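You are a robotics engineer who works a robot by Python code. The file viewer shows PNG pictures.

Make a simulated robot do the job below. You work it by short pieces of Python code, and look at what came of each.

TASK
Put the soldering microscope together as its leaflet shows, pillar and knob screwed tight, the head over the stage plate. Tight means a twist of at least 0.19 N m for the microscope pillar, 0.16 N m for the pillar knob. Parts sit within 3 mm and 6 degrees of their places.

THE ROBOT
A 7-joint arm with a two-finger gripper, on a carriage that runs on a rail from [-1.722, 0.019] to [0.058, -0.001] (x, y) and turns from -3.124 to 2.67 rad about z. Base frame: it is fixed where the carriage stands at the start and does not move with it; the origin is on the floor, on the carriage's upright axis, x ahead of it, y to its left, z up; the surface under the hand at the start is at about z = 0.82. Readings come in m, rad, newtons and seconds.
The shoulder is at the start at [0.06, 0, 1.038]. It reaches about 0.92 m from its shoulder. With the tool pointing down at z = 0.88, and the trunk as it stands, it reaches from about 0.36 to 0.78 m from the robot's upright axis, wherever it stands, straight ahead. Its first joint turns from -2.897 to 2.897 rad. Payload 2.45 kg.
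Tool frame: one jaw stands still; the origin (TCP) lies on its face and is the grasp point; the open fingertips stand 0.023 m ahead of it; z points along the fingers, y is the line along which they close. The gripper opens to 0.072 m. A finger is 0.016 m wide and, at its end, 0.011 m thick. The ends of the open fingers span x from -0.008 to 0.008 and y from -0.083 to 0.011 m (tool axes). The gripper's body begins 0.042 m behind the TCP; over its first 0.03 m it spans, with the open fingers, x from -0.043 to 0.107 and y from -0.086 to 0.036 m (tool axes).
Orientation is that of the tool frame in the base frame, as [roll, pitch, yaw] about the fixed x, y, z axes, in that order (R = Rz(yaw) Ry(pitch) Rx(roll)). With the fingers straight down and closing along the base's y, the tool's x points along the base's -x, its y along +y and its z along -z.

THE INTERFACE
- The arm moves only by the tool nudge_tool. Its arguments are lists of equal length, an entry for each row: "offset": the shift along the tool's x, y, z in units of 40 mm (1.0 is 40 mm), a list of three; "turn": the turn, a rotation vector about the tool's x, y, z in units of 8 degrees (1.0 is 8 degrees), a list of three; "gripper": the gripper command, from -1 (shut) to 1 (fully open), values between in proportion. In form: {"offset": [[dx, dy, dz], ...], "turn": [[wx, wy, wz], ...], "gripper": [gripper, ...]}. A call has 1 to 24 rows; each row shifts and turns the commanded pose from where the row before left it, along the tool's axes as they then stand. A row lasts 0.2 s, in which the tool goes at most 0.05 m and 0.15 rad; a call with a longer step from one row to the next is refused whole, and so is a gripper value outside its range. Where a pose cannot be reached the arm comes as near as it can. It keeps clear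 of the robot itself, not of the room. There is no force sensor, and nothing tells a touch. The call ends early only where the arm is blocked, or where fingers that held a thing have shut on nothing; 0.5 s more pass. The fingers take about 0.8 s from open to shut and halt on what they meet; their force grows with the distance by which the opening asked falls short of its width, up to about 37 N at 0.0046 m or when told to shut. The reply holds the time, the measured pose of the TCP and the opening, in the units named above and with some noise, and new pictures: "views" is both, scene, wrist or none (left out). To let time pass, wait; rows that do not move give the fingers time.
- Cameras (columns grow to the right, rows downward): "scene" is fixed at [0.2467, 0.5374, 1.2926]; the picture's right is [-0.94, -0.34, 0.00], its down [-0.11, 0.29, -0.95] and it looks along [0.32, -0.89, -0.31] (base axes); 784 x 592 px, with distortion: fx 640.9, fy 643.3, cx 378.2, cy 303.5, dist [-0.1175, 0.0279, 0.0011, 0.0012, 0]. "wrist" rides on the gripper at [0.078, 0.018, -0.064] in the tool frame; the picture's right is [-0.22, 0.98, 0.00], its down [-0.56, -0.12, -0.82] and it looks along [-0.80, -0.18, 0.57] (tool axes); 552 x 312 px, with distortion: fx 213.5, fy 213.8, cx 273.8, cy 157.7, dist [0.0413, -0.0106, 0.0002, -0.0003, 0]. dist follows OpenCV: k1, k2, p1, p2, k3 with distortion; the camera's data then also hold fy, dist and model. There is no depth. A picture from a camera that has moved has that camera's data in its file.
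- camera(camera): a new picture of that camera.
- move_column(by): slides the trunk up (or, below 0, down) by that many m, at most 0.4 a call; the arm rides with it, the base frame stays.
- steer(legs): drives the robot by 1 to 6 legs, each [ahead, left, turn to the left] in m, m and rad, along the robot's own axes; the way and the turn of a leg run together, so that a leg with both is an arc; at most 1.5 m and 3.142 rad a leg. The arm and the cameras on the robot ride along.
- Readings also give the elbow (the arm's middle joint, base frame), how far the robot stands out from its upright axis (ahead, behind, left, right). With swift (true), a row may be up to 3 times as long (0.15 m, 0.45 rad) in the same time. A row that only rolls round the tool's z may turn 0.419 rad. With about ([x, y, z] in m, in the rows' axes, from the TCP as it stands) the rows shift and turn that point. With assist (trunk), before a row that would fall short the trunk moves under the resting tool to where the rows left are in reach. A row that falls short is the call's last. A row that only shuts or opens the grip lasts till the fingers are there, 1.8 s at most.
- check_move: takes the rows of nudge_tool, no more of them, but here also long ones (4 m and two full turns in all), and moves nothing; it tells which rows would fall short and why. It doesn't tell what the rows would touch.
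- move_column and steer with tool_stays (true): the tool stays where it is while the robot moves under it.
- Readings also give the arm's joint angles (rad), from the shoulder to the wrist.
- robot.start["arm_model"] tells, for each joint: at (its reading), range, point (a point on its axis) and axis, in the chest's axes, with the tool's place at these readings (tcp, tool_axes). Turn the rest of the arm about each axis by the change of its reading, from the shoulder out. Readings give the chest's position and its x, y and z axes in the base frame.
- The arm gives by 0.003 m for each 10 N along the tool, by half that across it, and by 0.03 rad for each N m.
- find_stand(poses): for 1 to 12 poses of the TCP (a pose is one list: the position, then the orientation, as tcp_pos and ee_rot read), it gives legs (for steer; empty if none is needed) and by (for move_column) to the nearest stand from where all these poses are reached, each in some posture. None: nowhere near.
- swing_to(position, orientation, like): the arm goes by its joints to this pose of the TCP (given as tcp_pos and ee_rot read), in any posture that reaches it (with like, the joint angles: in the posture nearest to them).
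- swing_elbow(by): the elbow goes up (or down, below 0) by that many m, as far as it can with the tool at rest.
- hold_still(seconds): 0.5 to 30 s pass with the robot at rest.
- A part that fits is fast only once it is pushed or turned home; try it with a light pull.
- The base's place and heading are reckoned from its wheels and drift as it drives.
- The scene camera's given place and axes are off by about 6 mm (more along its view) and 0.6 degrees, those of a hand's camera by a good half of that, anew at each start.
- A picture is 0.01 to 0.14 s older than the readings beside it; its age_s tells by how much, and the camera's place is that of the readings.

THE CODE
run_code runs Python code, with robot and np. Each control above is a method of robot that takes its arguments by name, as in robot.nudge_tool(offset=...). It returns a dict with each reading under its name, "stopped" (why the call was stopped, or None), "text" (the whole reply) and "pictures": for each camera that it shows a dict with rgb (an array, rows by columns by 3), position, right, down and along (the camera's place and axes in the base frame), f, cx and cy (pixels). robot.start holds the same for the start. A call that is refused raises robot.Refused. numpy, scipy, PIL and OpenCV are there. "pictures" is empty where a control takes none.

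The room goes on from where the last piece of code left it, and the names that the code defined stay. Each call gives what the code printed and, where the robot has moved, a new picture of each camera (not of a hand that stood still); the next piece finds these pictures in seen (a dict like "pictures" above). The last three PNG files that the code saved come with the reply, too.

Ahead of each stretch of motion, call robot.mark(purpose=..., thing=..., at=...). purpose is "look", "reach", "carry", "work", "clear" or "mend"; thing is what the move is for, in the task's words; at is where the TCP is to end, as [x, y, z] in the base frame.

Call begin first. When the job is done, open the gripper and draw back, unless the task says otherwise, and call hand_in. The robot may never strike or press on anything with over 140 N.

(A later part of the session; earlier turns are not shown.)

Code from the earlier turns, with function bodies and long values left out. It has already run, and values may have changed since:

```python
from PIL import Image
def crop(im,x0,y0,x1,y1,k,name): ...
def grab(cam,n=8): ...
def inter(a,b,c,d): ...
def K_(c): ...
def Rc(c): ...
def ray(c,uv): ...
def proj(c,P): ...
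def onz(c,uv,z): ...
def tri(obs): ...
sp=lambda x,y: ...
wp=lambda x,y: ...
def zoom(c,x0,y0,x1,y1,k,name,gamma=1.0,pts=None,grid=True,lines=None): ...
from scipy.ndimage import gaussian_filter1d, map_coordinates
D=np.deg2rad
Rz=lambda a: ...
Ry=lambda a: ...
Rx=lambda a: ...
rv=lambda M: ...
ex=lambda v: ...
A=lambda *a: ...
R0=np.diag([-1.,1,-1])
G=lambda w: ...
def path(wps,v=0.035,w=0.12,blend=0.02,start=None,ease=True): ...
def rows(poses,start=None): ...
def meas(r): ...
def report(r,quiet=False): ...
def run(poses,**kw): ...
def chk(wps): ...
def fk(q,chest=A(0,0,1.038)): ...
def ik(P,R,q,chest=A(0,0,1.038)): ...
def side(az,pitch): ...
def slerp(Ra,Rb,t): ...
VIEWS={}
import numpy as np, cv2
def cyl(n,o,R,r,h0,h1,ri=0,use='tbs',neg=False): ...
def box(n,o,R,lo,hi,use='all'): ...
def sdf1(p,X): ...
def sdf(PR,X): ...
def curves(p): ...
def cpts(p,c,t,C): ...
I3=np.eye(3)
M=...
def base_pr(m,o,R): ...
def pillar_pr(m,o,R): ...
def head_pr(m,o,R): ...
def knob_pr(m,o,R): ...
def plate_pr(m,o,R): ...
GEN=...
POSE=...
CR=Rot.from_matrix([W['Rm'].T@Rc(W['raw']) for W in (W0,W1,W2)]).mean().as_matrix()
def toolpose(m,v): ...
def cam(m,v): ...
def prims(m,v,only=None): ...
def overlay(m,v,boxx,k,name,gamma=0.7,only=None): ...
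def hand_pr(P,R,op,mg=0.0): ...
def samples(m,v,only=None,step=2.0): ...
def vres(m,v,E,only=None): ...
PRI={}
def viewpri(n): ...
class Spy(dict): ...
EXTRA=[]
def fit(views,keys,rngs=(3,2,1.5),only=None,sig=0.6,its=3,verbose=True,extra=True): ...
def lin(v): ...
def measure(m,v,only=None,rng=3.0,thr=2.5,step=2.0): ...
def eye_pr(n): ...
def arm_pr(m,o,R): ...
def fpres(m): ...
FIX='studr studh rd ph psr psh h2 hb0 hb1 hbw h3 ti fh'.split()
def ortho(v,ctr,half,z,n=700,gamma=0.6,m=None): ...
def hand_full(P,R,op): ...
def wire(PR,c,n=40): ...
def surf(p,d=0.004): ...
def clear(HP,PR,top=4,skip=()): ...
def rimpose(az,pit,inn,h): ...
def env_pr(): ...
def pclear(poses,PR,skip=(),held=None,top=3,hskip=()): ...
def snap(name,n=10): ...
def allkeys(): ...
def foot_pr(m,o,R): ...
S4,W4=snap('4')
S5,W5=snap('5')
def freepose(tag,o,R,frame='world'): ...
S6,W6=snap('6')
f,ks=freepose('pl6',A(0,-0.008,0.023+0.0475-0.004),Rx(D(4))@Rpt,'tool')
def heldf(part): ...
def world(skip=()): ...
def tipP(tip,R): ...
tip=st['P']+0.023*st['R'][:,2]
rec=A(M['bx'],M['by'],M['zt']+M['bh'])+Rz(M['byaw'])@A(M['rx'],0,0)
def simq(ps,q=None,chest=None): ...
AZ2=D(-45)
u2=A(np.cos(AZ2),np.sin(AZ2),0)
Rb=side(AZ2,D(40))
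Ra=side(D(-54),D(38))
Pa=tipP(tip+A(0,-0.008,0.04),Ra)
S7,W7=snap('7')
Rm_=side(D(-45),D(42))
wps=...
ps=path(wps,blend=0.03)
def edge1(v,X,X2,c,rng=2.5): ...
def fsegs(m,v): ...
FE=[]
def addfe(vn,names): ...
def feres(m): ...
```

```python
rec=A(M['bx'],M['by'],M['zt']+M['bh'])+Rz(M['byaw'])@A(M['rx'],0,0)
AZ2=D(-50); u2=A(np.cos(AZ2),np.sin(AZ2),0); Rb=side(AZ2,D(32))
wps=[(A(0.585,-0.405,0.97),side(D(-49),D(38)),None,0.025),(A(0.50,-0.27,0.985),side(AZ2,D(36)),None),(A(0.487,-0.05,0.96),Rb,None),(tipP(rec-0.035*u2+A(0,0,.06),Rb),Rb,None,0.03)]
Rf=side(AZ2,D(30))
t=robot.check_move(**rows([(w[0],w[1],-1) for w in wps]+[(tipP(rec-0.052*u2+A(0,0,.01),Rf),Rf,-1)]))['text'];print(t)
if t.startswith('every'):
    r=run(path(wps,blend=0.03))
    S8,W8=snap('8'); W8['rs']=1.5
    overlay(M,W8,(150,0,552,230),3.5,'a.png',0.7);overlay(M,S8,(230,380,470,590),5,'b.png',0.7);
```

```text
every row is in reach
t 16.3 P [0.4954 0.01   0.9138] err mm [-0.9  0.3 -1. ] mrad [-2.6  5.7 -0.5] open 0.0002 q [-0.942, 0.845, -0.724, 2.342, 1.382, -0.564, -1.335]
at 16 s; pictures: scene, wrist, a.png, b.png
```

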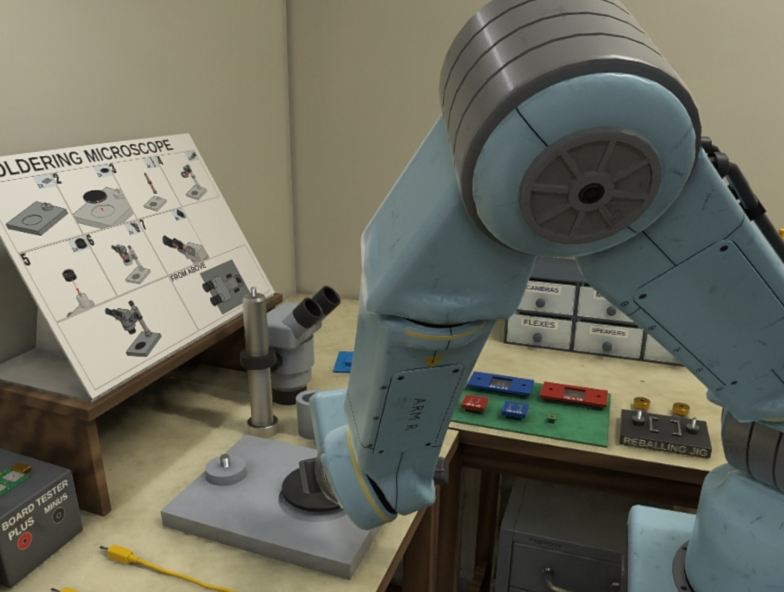

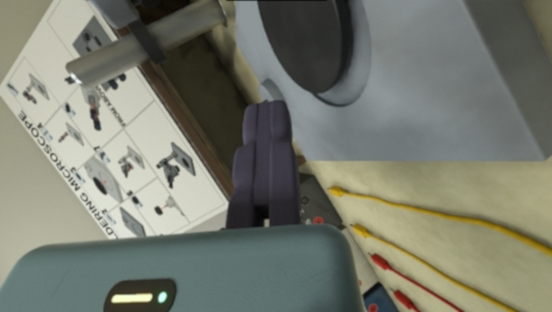

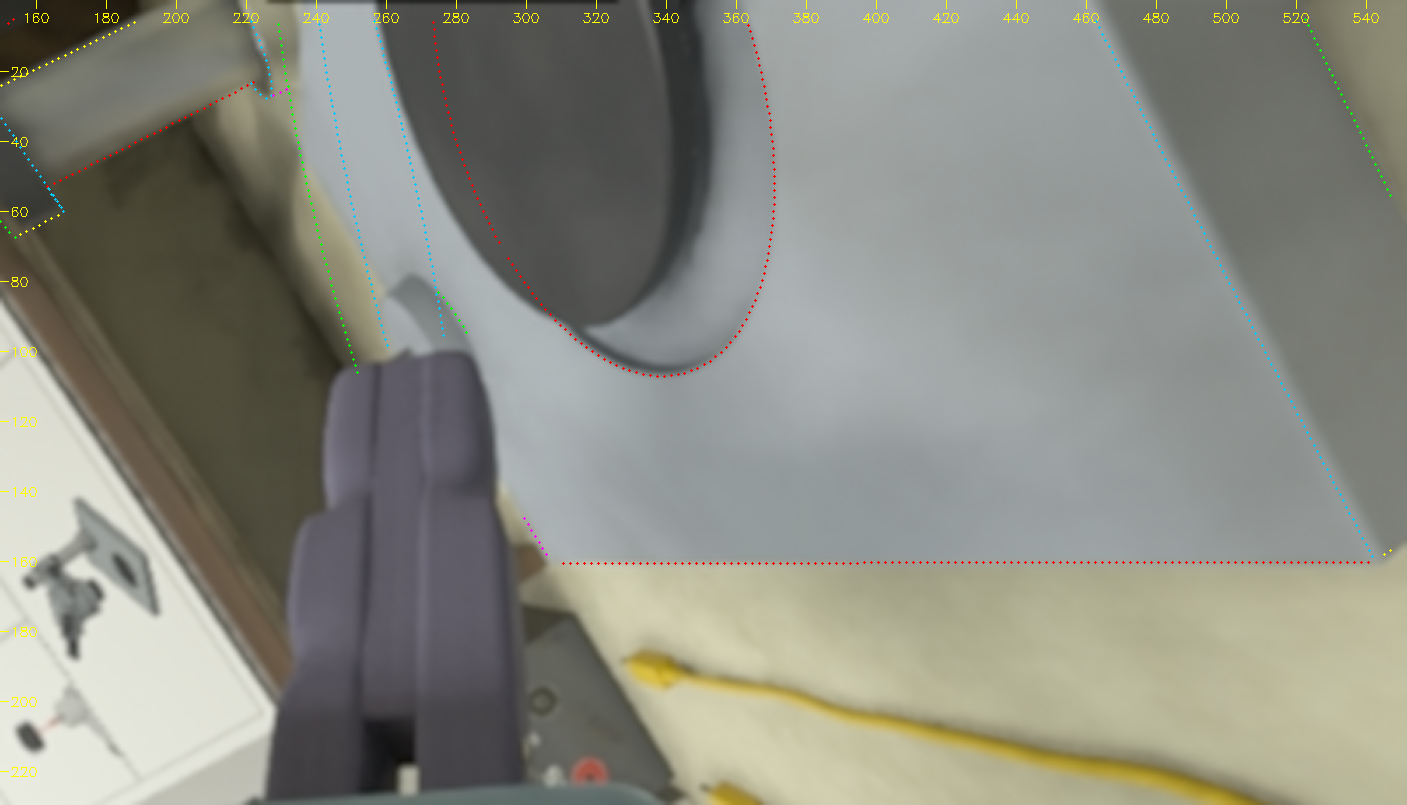

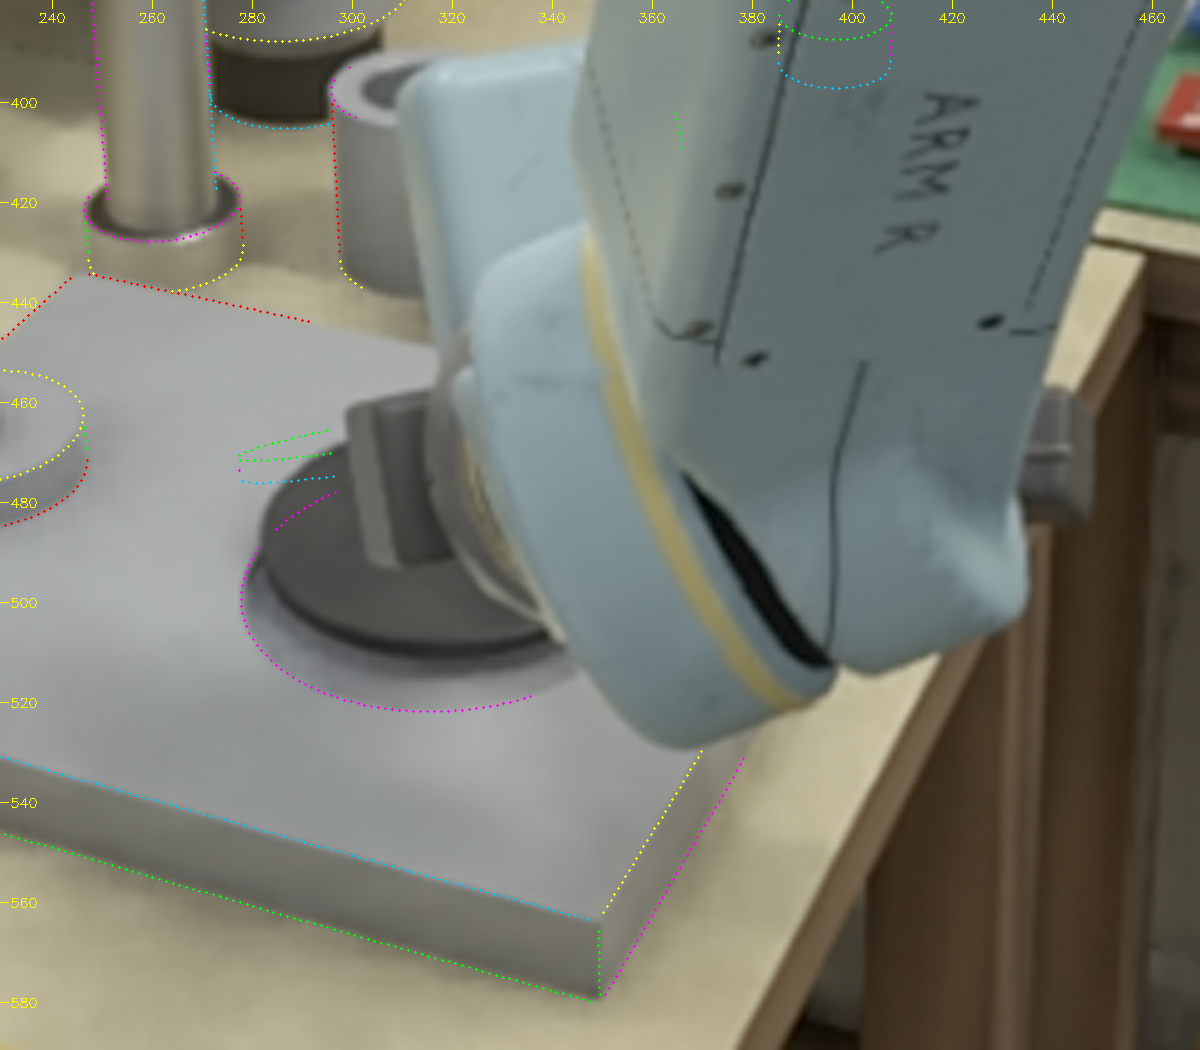

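```python
print(r['text'])
f,ks=freepose('pl8',rec+A(0,-0.012,0.005),I3)
POSE['plate']=f; S8['pose']['plate']=f; W8['pose']['plate']=f
S8['mask']=[(296,0,784,497),(325,0,784,506),(340,0,784,535)]
S8['mg']=-0.01
fit(['w8','s8'],viewpri('8')+ks,rngs=(5,4,3,2,1.5),verbose='all')
o,Rp=f(M,None);print(o-rec,Rp[:,2])
overlay(M,W8,(0,0,552,250),2.8,'a.png',0.7);overlay(M,S8,(230,380,470,590),5,'b.png',0.7);
```

```text
clock: 16.3
tcp_pos: [0.4954, 0.01, 0.9138]
ee_rot: [-2.131, -0.006, -2.444]
opening: 0.0002
joint angles: [-0.942, 0.845, -0.724, 2.342, 1.382, -0.564, -1.335]
elbow: [0.2713, 0.2437, 1.2881]
joints allow a turn about the tool's z of: [4.363, -4.712]
trunk travel left (down, up): [-0.521, 0.069]
robot x, y, heading: [-0.0025, -0.0012, 0.003]
stands out: [0.517, 1.933, 0.328, 0.218]
chest position: [0.0001, 0.0004, 1.0388]
chest axes: [[1.0, 0.0, 0.0], [0.0, 1.0, 0.0], [0.0, 0.0, 1.0]]
w8 n713 med0.22; s8 n755 med0.16
v8_0=1.0(0.1) v8_1=-0.3(0.1) v8_2=0.9(0.1) v8_3=-0.1(0.8) v8_4=1.6(0.9) v8_5=-0.9(0.6) pl8_0=4.0(0.3) pl8_1=-2.5(0.3) pl8_2=-2.4(0.3) pl8_3=-30.4(7.0) pl8_4=-79.2(5.3) pl8_5=-1.3(99.9)
[ 0.004  -0.0145  0.0026] [-0.0791  0.0304  0.9964]
at 16 s; pictures: a.png, b.png
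```

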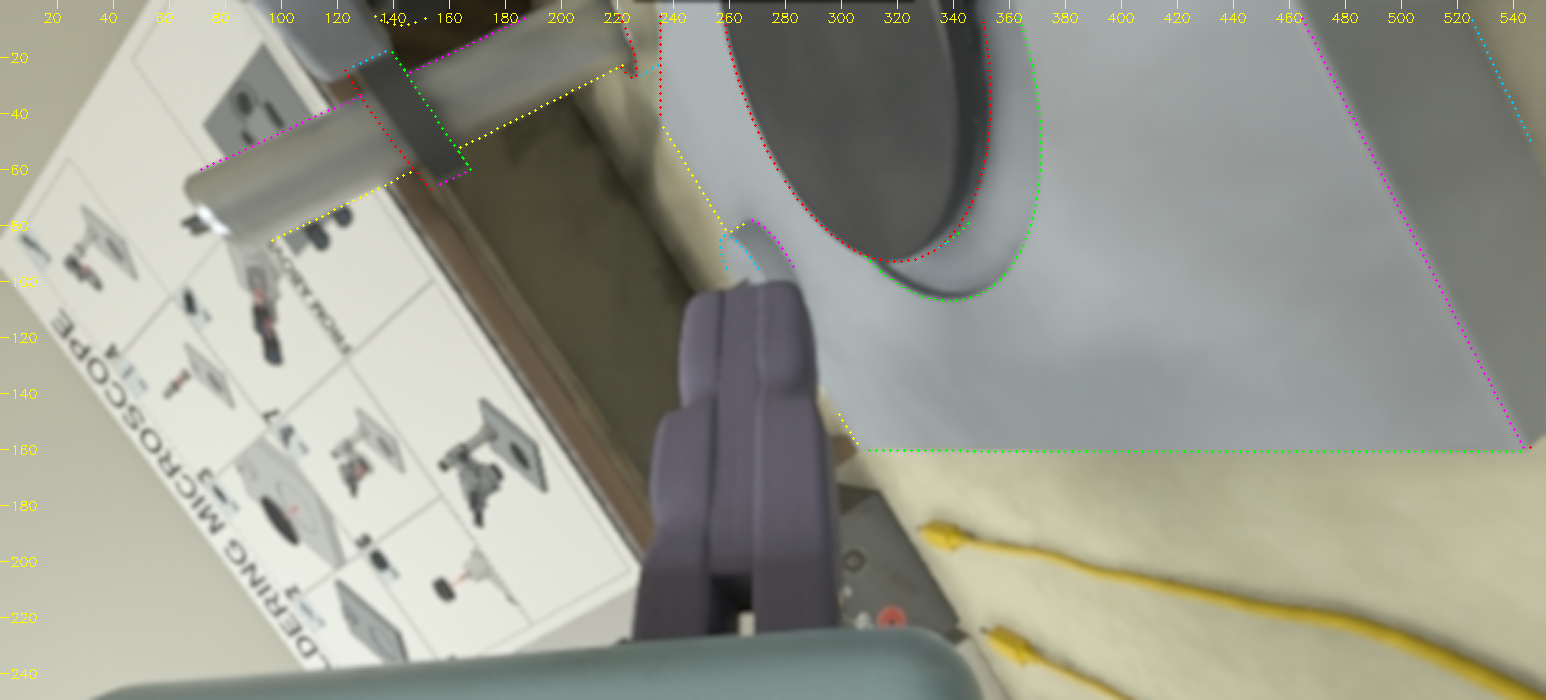

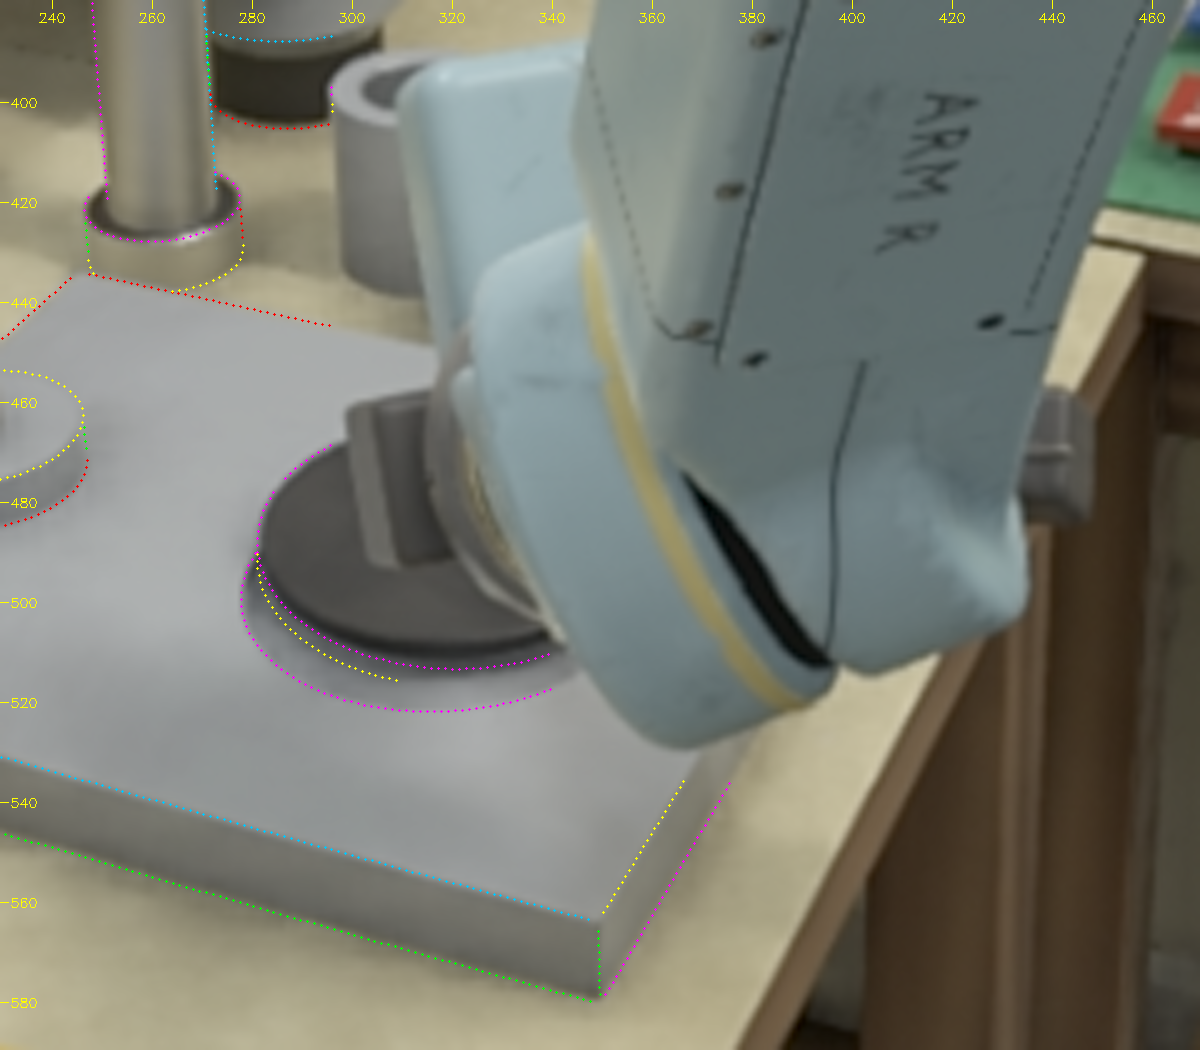

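```python
for k in ks: M[k]=0.
M['pl8_0']=0.004
fit(['w8','s8'],viewpri('8')+ks[:2],rngs=(2,1.5,1.2),verbose='all')
o,Rp=f(M,None);off=(o-rec)*A(1,1,0);print(off)
overlay(M,W8,(220,0,400,130),6,'a.png',0.7)
ud=-off/np.linalg.norm(off); yaw=np.arctan2(ud[1],ud[0]); print(np.rad2deg(yaw))
down=lambda y:Rz(y)@R0
Rd=down(yaw)
Pp0=rec-ud*(np.linalg.norm(off)+0.0477+0.008+0.006)+A(0,0,0.023+0.003)
Pp1=rec-ud*(0.046+0.008)+A(0,0,0.023+0.003)
wps=[(Pp0+A(0,0,0.03),Rd,None),(Pp0,Rd,None,0.012),(Pp1,Rd,None,0.004)]
chk(wps+[(A(0.66,-0.15,1.1),down(D(120)),None)])
ps=path(wps);print(simq(ps)[::2]);pclear(ps[::2],world())
```

```text
w8 n712 med0.24; s8 n758 med0.16
v8_0=1.0(0.1) v8_1=-0.2(0.1) v8_2=0.8(0.1) v8_3=-0.1(0.9) v8_4=1.4(0.9) v8_5=-1.0(0.6) pl8_0=4.5(0.2) pl8_1=0.2(0.2)
[ 0.0045 -0.0118  0.    ]
110.81502844058566
every row is in reach
[[-0.91    0.8231 -0.709   2.3503  1.3168 -0.5667 -1.3237  0.    ]
 [-0.7401  0.7301 -0.6184  2.3613  1.0291 -0.5239 -1.3764  0.    ]
 [-0.5574  0.6582 -0.5284  2.3374  0.7598 -0.4066 -1.4988  0.    ]
 [-0.3708  0.6138 -0.428   2.2774  0.5138 -0.2265 -1.6523  0.    ]
 [-0.1824  0.5986 -0.3075  2.1853  0.3073 -0.0021 -1.8358  0.    ]
 [-0.0233  0.6164 -0.1987  2.067   0.1507  0.2546 -2.0526  0.    ]
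 [ 0.0844  0.6629 -0.1289  1.9282  0.0159  0.5303 -2.2771  0.    ]
 [ 0.1332  0.7188 -0.0972  1.8336 -0.0634  0.6899 -2.4132  0.    ]
 [ 0.1361  0.7557 -0.091   1.8388 -0.0453  0.6406 -2.4025  0.    ]
 [ 0.1239  0.7537 -0.0911  1.8532 -0.0391  0.6261 -2.3893  0.    ]
 [ 0.1099  0.7478 -0.0918  1.8683 -0.0341  0.6155 -2.3757  0.    ]
 [ 0.1012  0.7443 -0.0923  1.8773 -0.0311  0.6092 -2.3674  0.    ]]
[0.498 0.007 0.914] f1-plate 44.9, f1-base 49.9, f2-plate 54.1
[ 0.506 -0.009  0.912] f1-plate 40.6, f1-base 45.6, f2-plate 48.9
[ 0.516 -0.025  0.91 ] f1-plate 36.6, f1-base 41.6, f2-plate 43.7
[ 0.525 -0.042  0.907] f1-plate 33.4, f1-base 38.4, f2-plate 39.1
[ 0.534 -0.058  0.905] f1-plate 30.9, f2-plate 35.1, f1-base 35.9
[ 0.543 -0.075  0.903] f1-plate 29.2, f2-plate 31.8, f1-base 34.2
[ 0.552 -0.091  0.9  ] f1-plate 28.3, f2-plate 29.2, f1-base 33.3
[ 0.558 -0.102  0.89 ] f1-plate 19.8, f2-plate 19.8, f1-base 24.8
[ 0.557 -0.101  0.87 ] f1-base 4.9, f2-base 4.9, f2-plate 5.1
[ 0.555 -0.094  0.869] f2-plate -2.0, f1-plate -2.0, f1-base 3.0
[ 0.552 -0.087  0.869] f1-plate -2.0, f2-plate -2.0, f1-base 3.0
[ 0.551 -0.083  0.869] f1-plate -2.0, f2-plate -2.0, f1-base 3.0
at 16 s; pictures: scene, wrist, a.png
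```

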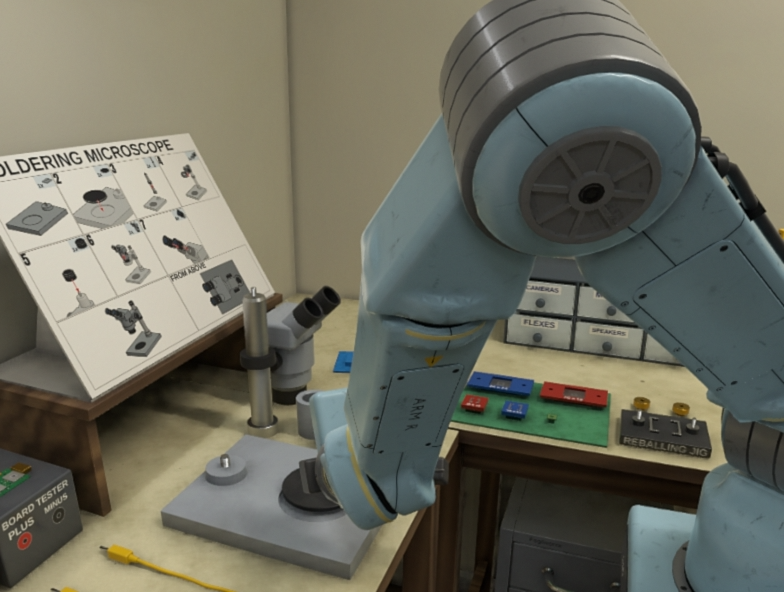

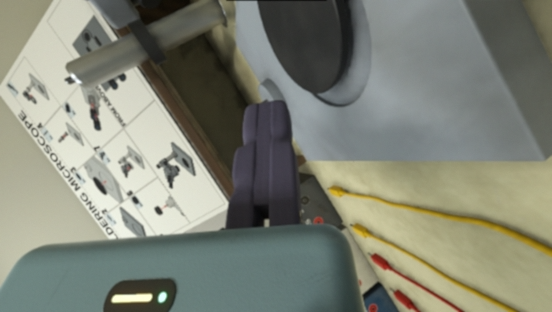

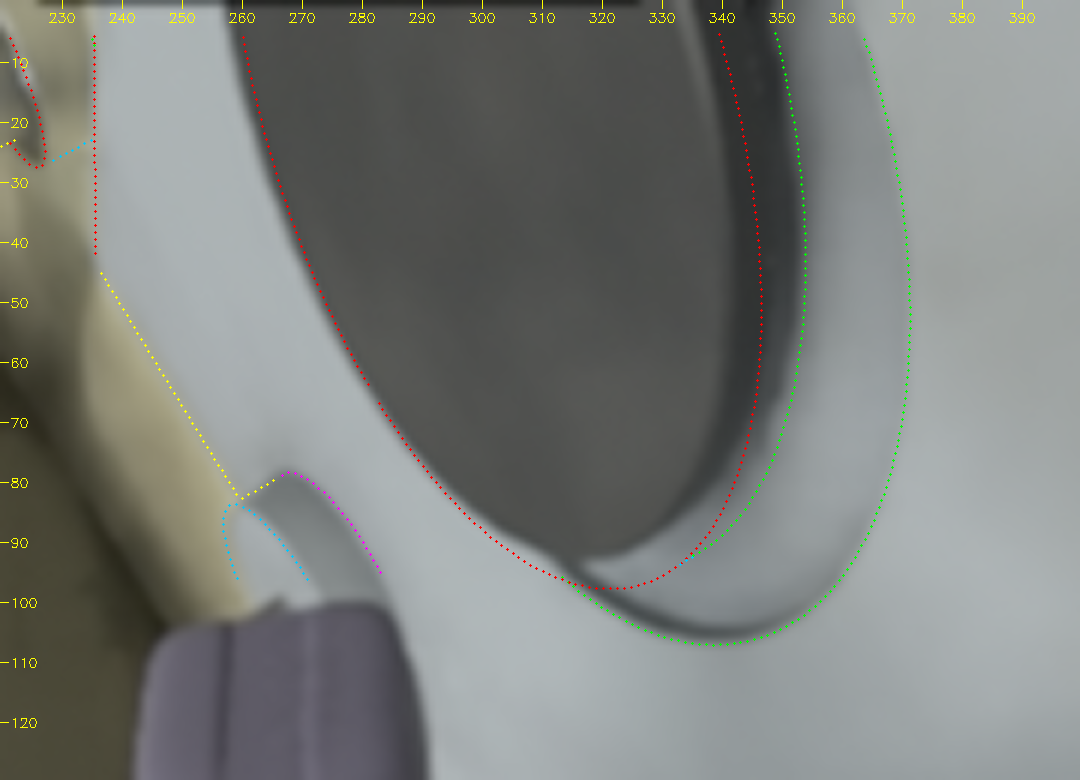

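```python
M['pl8_1']=-0.005
fit(['w8','s8'],viewpri('8')+ks[:2],rngs=(2,1.5,1.2),verbose='all')
o,Rp=f(M,None);off=(o-rec)*A(1,1,0);print(off)
ud=-off/np.linalg.norm(off); yaw=np.arctan2(ud[1],ud[0]); print(np.rad2deg(yaw)); Rd=down(yaw)
Pp0=rec-ud*(np.linalg.norm(off)+0.0477+0.008+0.006)+A(0,0,0.023+0.003)
Pp1=rec-ud*(0.046+0.008)+A(0,0,0.023+0.003)
robot.mark(purpose='mend',thing='stage plate',at=Pp1.tolist())
r=run(path([(Pp0+A(0,0,0.02),Rd,None)]))
S9,W9=snap('9'); W9['rs']=1.5
overlay(M,W9,(0,0,552,250),2.8,'a.png',0.7);overlay(M,S9,(230,380,470,590),5,'b.png',0.7);
```

```text
w8 n730 med0.25; s8 n759 med0.15
v8_0=1.0(0.1) v8_1=-0.4(0.1) v8_2=0.9(0.1) v8_3=0.2(0.8) v8_4=2.3(0.9) v8_5=-0.8(0.6) pl8_0=5.4(0.2) pl8_1=-4.8(0.2)
[ 0.0054 -0.0168  0.    ]
107.68235760079963
t 19.9 P [ 0.5549 -0.1075  0.888 ] err mm [-0.6  0.2 -0.6] mrad [-1.7 -1.2  1.2] open 0.0002 q [0.171, 0.721, -0.061, 1.841, -0.103, 0.677, -2.33]
at 20 s; pictures: scene, wrist, a.png, b.png
```

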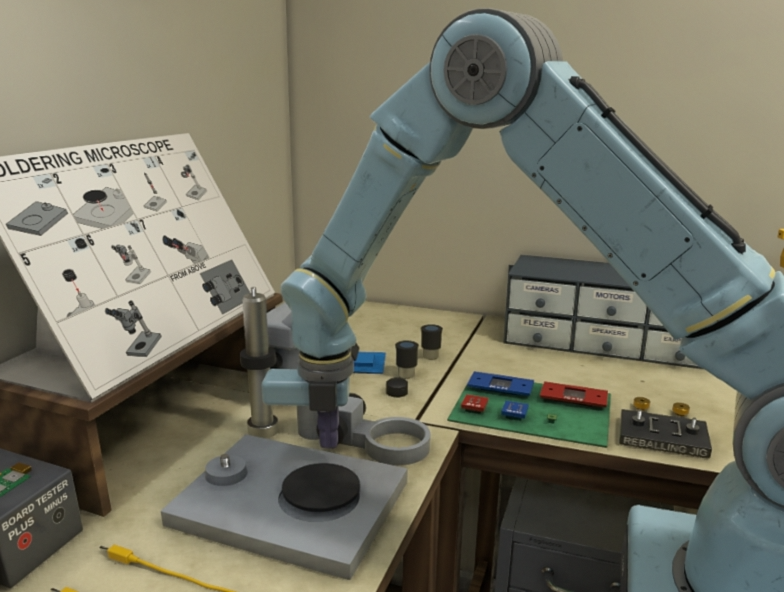

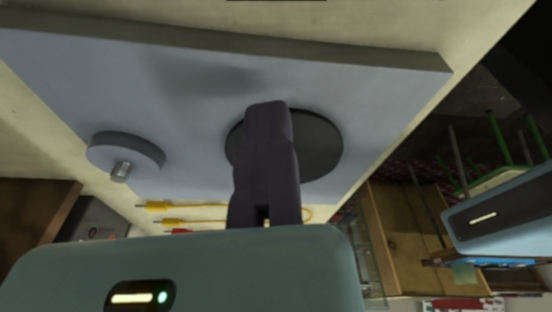

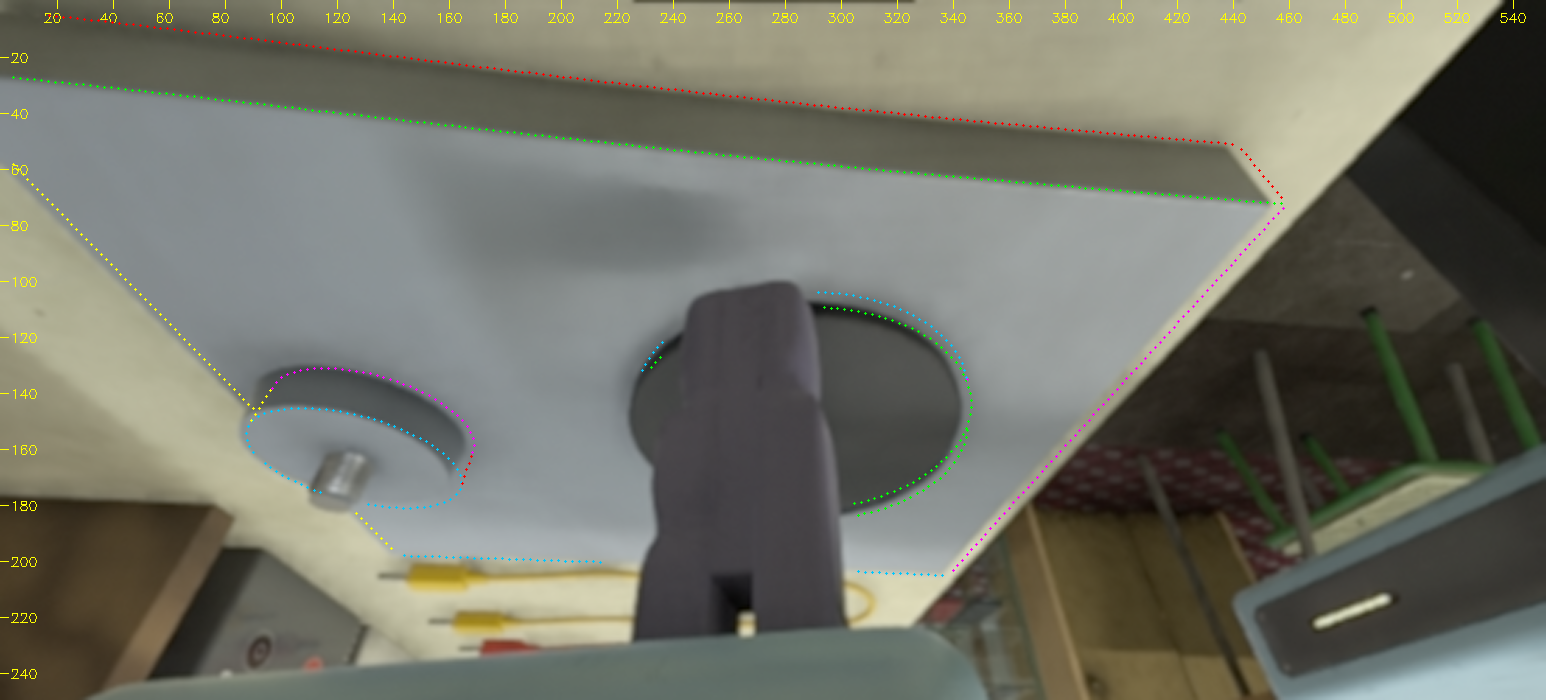

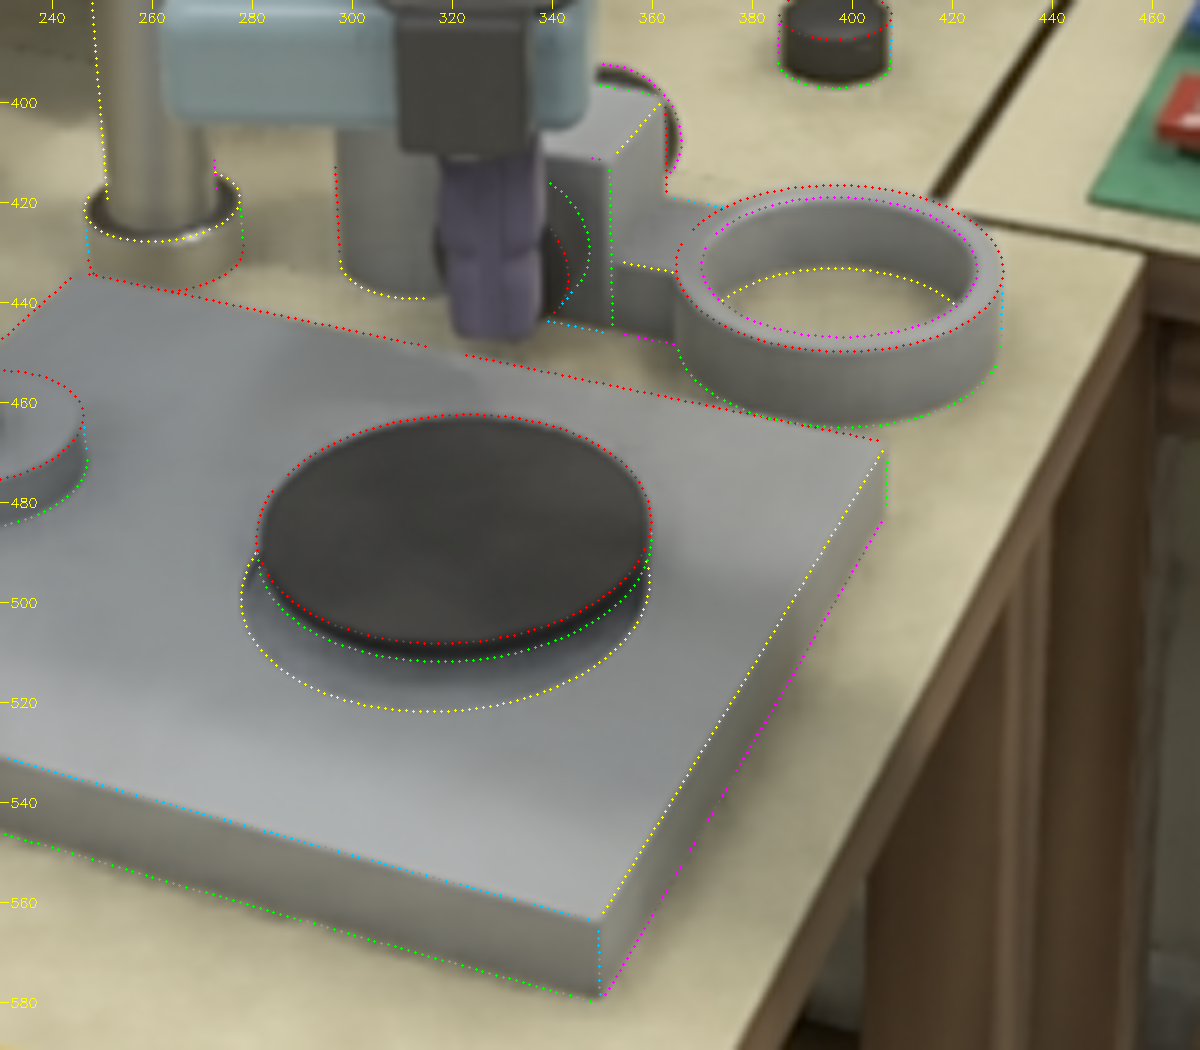

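```python
M.update(gr1=0.0315,gz1=-0.1075,gz1b=-0.094,gr2=0.0355,gz2=-0.094,gz2b=-0.081,gmx=-0.043,gmx1=-0.0235,gmy0=-0.015,gmy1=0.015,gmz=-0.05,gmz0=-0.087)
def hand_vis(m,o,R):
    return [cyl('gfl1',o,R,m['gr1'],m['gz1'],m['gz1b'],use='s'),cyl('gfl2',o,R,m['gr2'],m['gz2'],m['gz2b'],use='s'),
      box('gmotor',o,R,(m['gmx'],m['gmy0'],m['gmz0']),(m['gmx1'],m['gmy1'],m['gmz']),use=[(0,0,1),(0,1,1),(1,0,1),(2,0,0),(2,0,1)]),
      box('gbody',o,R,(-.0235,-.085,-.078),(.0235,.025,-.042),use='')]
GEN['hand']=hand_vis
FIX+='gz1 gz1b gz2 gz2b gmx1 gmz0'.split()
def handview(n):
    v=dict(VIEWS['s'+n]); v.update(name='h'+n,pose={'hand':lambda m,T:T},mg=-0.2,mask=[]); VIEWS['h'+n]=v; return v
for n in '019': handview(n)
M['fy0']=0.; PRI['fy0']=(0,0.0015)
fit(['s0','w0','w1','w2','w3','w4','w6','w7','w8','w9','s9'],allkeys(),rngs=(3,2,1.5,1.2),verbose='all')
ims=[]
for n in '019':
    v=VIEWS['h'+n];c=cam(M,v);P,R=toolpose(M,v);u=proj(c,P+R@A(0.0,0,-.06)).astype(int)
    ims.append(overlay(M,v,(u[0]-42,u[1]-55,u[0]+42,u[1]+65),7,None,0.8))
Image.fromarray(np.hstack(ims)).save('c.png')
```

```text
s0 n1771 med0.14; w0 n905 med0.12; w1 n1493 med0.15; w2 n920 med0.24; w3 n326 med0.18; w4 n215 med0.11; w6 n215 med0.17; w7 n485 med0.11; w8 n726 med0.15; w9 n876 med0.12; s9 n1386 med0.13; x n60 med0.37
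zt=820.4(0.3) bx=572.2(0.4) by=-32.0(0.3) byaw=-11.2(0.9) bl=119.6(0.1) bw=94.6(0.1) bh=21.6(0.1) sx=89.2(0.2) bossr=25.8(0.1) bossh=13.1(0.1) rx=-40.1(0.1) rr=48.5(0.1) px=692.6(0.4) py=-178.5(0.3) pfr=22.8(0.1) pfh=16.9(0.2) pr=15.9(0.1) pcr=25.1(0.2) pc0=109.7(0.2) pc1=130.1(0.3) ax=620.1(0.4) ay=-204.5(0.3) ayaw=-11.5(1.3) asr=24.9(0.1) asi=16.3(0.2) ah=55.5(0.1) ab0=-69.2(0.2) abw=20.8(0.1) abh=55.0(0.1) anw=19.7(0.2) anh=23.2(0.2) arx=-129.8(0.2) aro=45.8(0.1) ari=38.6(0.1) arh=23.6(0.1) akx=-44.7(0.2) akz=29.8(0.1) akr=20.9(0.1) akw=42.1(0.1) hx=705.8(0.4) hy=-288.6(0.3) hyaw=-12.3(2.6) h0r=28.5(0.1) h0=35.5(0.2) h1r=38.0(0.2) h1=61.6(0.2) h2r=43.1(0.3) tx=-65.7(0.3) ty=32.2(0.1) tz=173.3(0.2) ta=778.2(9.4) tr=18.9(0.1) tl=25.6(0.3) hkz=90.6(0.5) hkr=18.6(0.6) hkw=53.1(0.4) hkx=-3.3(0.9) kx=546.1(0.3) ky=-367.0(0.3) kr=18.6(0.1) kh=17.6(0.1) e1x=551.4(0.3) e1y=-436.6(0.3) e2x=532.9(0.4) e2y=-529.8(0.4) ebr=14.9(0.2) ebh=21.7(0.2) er=19.0(0.1) eh=57.4(0.2) etr=20.6(0.1) elr=15.6(0.2) dx=646.9(0.5) dy=-456.8(0.4) dz=18.2(0.2) dr=47.6(0.2) dt=5.1(0.1) fx=647.2(4.2) fy=-457.5(4.2) fyaw=277.3(3.1) fa=44.7(4.2) fb=45.1(4.2) s0=-1.0(0.8) s1=11.0(0.8) s2=7.1(0.7) s3=9.3(0.5) s4=2.8(0.5) s5=0.1(0.8) w0=-1.3(0.2) w1=4.3(0.3) w2=1.9(0.3) w3=-0.7(0.7) w4=-7.3(0.8) w5=-0.6(0.8) v0_0=-0.5(0.4) v0_1=-0.1(0.4) v0_2=-0.1(0.4) v0_3=-0.8(0.8) v0_4=-0.1(0.9) v0_5=-0.4(0.8) v1_0=-0.5(0.3) v1_1=0.6(0.3) v1_2=-0.4(0.3) v1_3=0.3(0.8) v1_4=0.4(0.9) v1_5=1.2(0.8) v2_0=1.1(0.2) v2_1=0.3(0.2) v2_2=0.3(0.2) v2_3=-1.5(0.9) v2_4=-0.6(1.1) v2_5=-0.2(1.0) elh=60.2(0.2) ak0=27.3(0.2) fo=2.0(0.3) fw=7.7(0.1) ftz=23.2(0.3) fy0=-0.2(0.4) v3_0=0.7(0.3) v3_1=0.1(0.2) v3_2=1.5(0.2) v3_3=-0.6(1.1) v3_4=2.9(1.1) v3_5=-0.8(1.2) v4_0=0.5(0.2) v4_1=-0.8(0.2) v4_2=0.5(0.2) v4_3=1.5(1.1) v4_4=1.5(1.3) v4_5=0.3(1.4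) v5_0=0.4(0.5) v5_1=0.4(0.5) v5_2=1.1(0.5) v5_3=-1.1(1.5) v5_4=1.3(1.5) v5_5=-1.1(1.5) pl5_0=0.0(10.0) pl5_1=0.0(10.0) pl5_2=0.0(10.0) pl5_3=0.0(100.0) pl5_4=0.0(100.0) pl5_5=0.0(100.0) v6_0=0.7(0.3) v6_1=0.9(0.2) v6_2=1.3(0.2) v6_3=0.4(1.2) v6_4=0.8(1.2) v6_5=0.0(1.3) pl6_0=-0.2(1.7) pl6_1=0.0(0.8) pl6_2=0.0(3.5) pl6_3=-24.8(4.4) pl6_4=0.1(99.8) pl6_5=-2.1(8.0) v7_0=0.9(0.3) v7_1=-0.6(0.2) v7_2=0.2(0.3) v7_3=0.1(1.2) v7_4=3.3(1.4) v7_5=-1.3(1.1) v8_0=1.2(0.3) v8_1=0.1(0.3) v8_2=1.1(0.2) v8_3=-0.0(1.0) v8_4=2.2(1.0) v8_5=-0.9(0.9) pl8_0=5.2(0.4) pl8_1=-3.2(0.3) pl8_2=0.4(0.4) pl8_3=-1.1(2.4) pl8_4=-4.0(2.4) pl8_5=50.8(38.3) v9_0=-0.4(0.4) v9_1=0.3(0.3) v9_2=0.8(0.3) v9_3=0.4(1.0) v9_4=-1.4(1.0) v9_5=1.5(0.9) gr1=31.5(6.0) gr2=35.5(6.0) gmx=-43.0(6.0) gmy0=-15.0(6.0) gmy1=15.0(6.0) gmz=-50.0(6.0)
at 20 s; pictures: c.png
```

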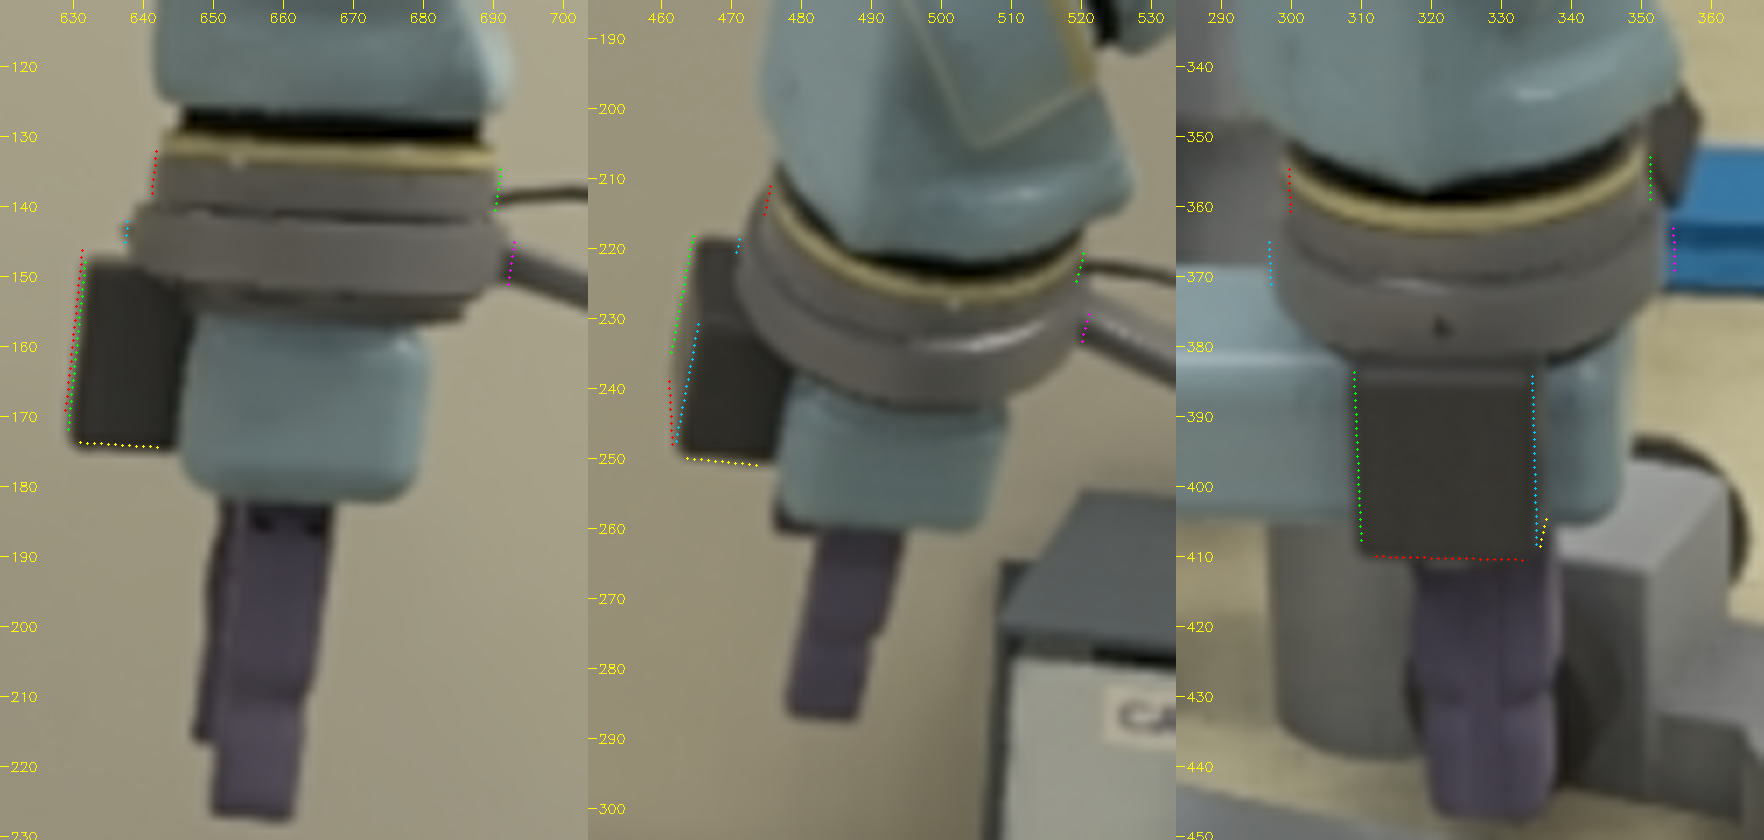

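```python
for n in '0123456789':
    v=VIEWS['w'+n];P,R=toolpose(M,v); print(n,np.round(v['Rm'].T@(v['raw']['position']-v['Pm'])*1e3,1),np.round(rv(v['Rm'].T@Rc(v['raw'])@CR.T)*1e3,1),'est-cmd',np.round((P-v['Pc'])*1e3,1),np.round(rv(R@v['Rcmd'].T)*1e3,1),'meas-cmd',np.round((v['Pm']-v['Pc'])*1e3,1),np.round(rv(v['Rm']@v['Rcmd'].T)*1e3,1))
rec=A(M['bx'],M['by'],M['zt']+M['bh'])+Rz(M['byaw'])@A(M['rx'],0,0)
o,Rp=f(M,None);off=(o-rec)*A(1,1,0);ud=-off/np.linalg.norm(off)
Pp0=rec-ud*(np.linalg.norm(off)+0.0477+0.008+0.006)+A(0,0,0.023+0.003)
Pp1=rec-ud*(0.0465+0.008)+A(0,0,0.023+0.003)
r=run(path([(Pp0,None,None,0.008),(Pp1,None,None,0.004)]))
S10,W10=snap('10'); W10['rs']=1.5
overlay(M,W10,(180,60,400,220),6,'a.png',0.7,only=['base']);zoom(S10,260,430,380,540,10,'b.png',0.7);
```

```text
0 [ 77.9  15.8 -63.7] [ 0.2  0.3 -2. ] est-cmd [-0.   0.9 -0.3] [-0.4 -1.8  0. ] meas-cmd [-0.6  0.9 -0.5] [ 0.6 -2.  -1.6]
1 [ 78.9  15.3 -63.3] [ 1.9 -1.   1.8] est-cmd [-0.3  0.2 -1. ] [-1.  -0.3  1.7] meas-cmd [-0.1  0.3 -0.9] [-0.2  1.4  1.9]
2 [ 80.   16.5 -63.4] [-2.1  0.7  0.2] est-cmd [-0.4  0.2 -1.8] [ 0.7 -2.3  2.7] meas-cmd [-0.5  0.5 -1.4] [ 0.8 -3.3  3.6]
3 [ 80.5  18.2 -61.8] [ 0.7 -2.3  3.4] est-cmd [-0.5 -0.8 -1.5] [ 0.2 -2.7 -2.1] meas-cmd [-0.   0.1 -0.5] [-0.9 -1.8 -1.4]
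4 [ 78.9  18.2 -64.4] [ 3.5 -0.1  2.2] est-cmd [-0.6  0.2 -0.7] [ 1.7 -1.6 -1.5] meas-cmd [-0.3 -0.7 -0.2] [ 2.5  0.1 -0.6]
5 [ 80.2  17.8 -61.8] [-0.7 -3.5  2. ] est-cmd [-0.9  0.9 -0.7] [-2.1  1.5  0.4] meas-cmd [-0.5  1.3  0.4] [-3.1  2.9 -0.6]
6 [ 81.   18.3 -62.3] [ 0.4 -0.6  1.7] est-cmd [-0.8 -0.1 -1.3] [-4.2  0.9 -3.7] meas-cmd [ 0.3  0.1 -0.1] [-5.1  1.9 -3.6]
7 [ 80.1  17.9 -63.7] [ 2.6 -4.8  2.7] est-cmd [-0.3  0.1 -1.6] [ 0.   0.7 -1. ] meas-cmd [ 0.4 -0.1 -0.8] [-1.   3.  -1.7]
8 [ 79.7  18.3 -62.7] [ 1.3 -4.2  1.4] est-cmd [-0.7  0.7 -1.9] [-1.4  4.5  1.4] meas-cmd [-0.9  0.3 -1. ] [-2.6  5.7 -0.5]
9 [ 79.9  17.7 -61.8] [-1.6 -3.8  2.3] est-cmd [-2.4 -0.7 -1.2] [1.8 0.1 0.3] meas-cmd [-0.6  0.2 -0.6] [-1.7 -1.2  1.2]
t 22.2 P [ 0.5459 -0.085   0.867 ] err mm [-0.9 -1.  -1. ] mrad [-2.7 -1.3 -1.8] open 0.0002 q [0.134, 0.738, -0.054, 1.894, -0.08, 0.59, -2.265]
at 22 s; pictures: scene, wrist, a.png, b.png
```

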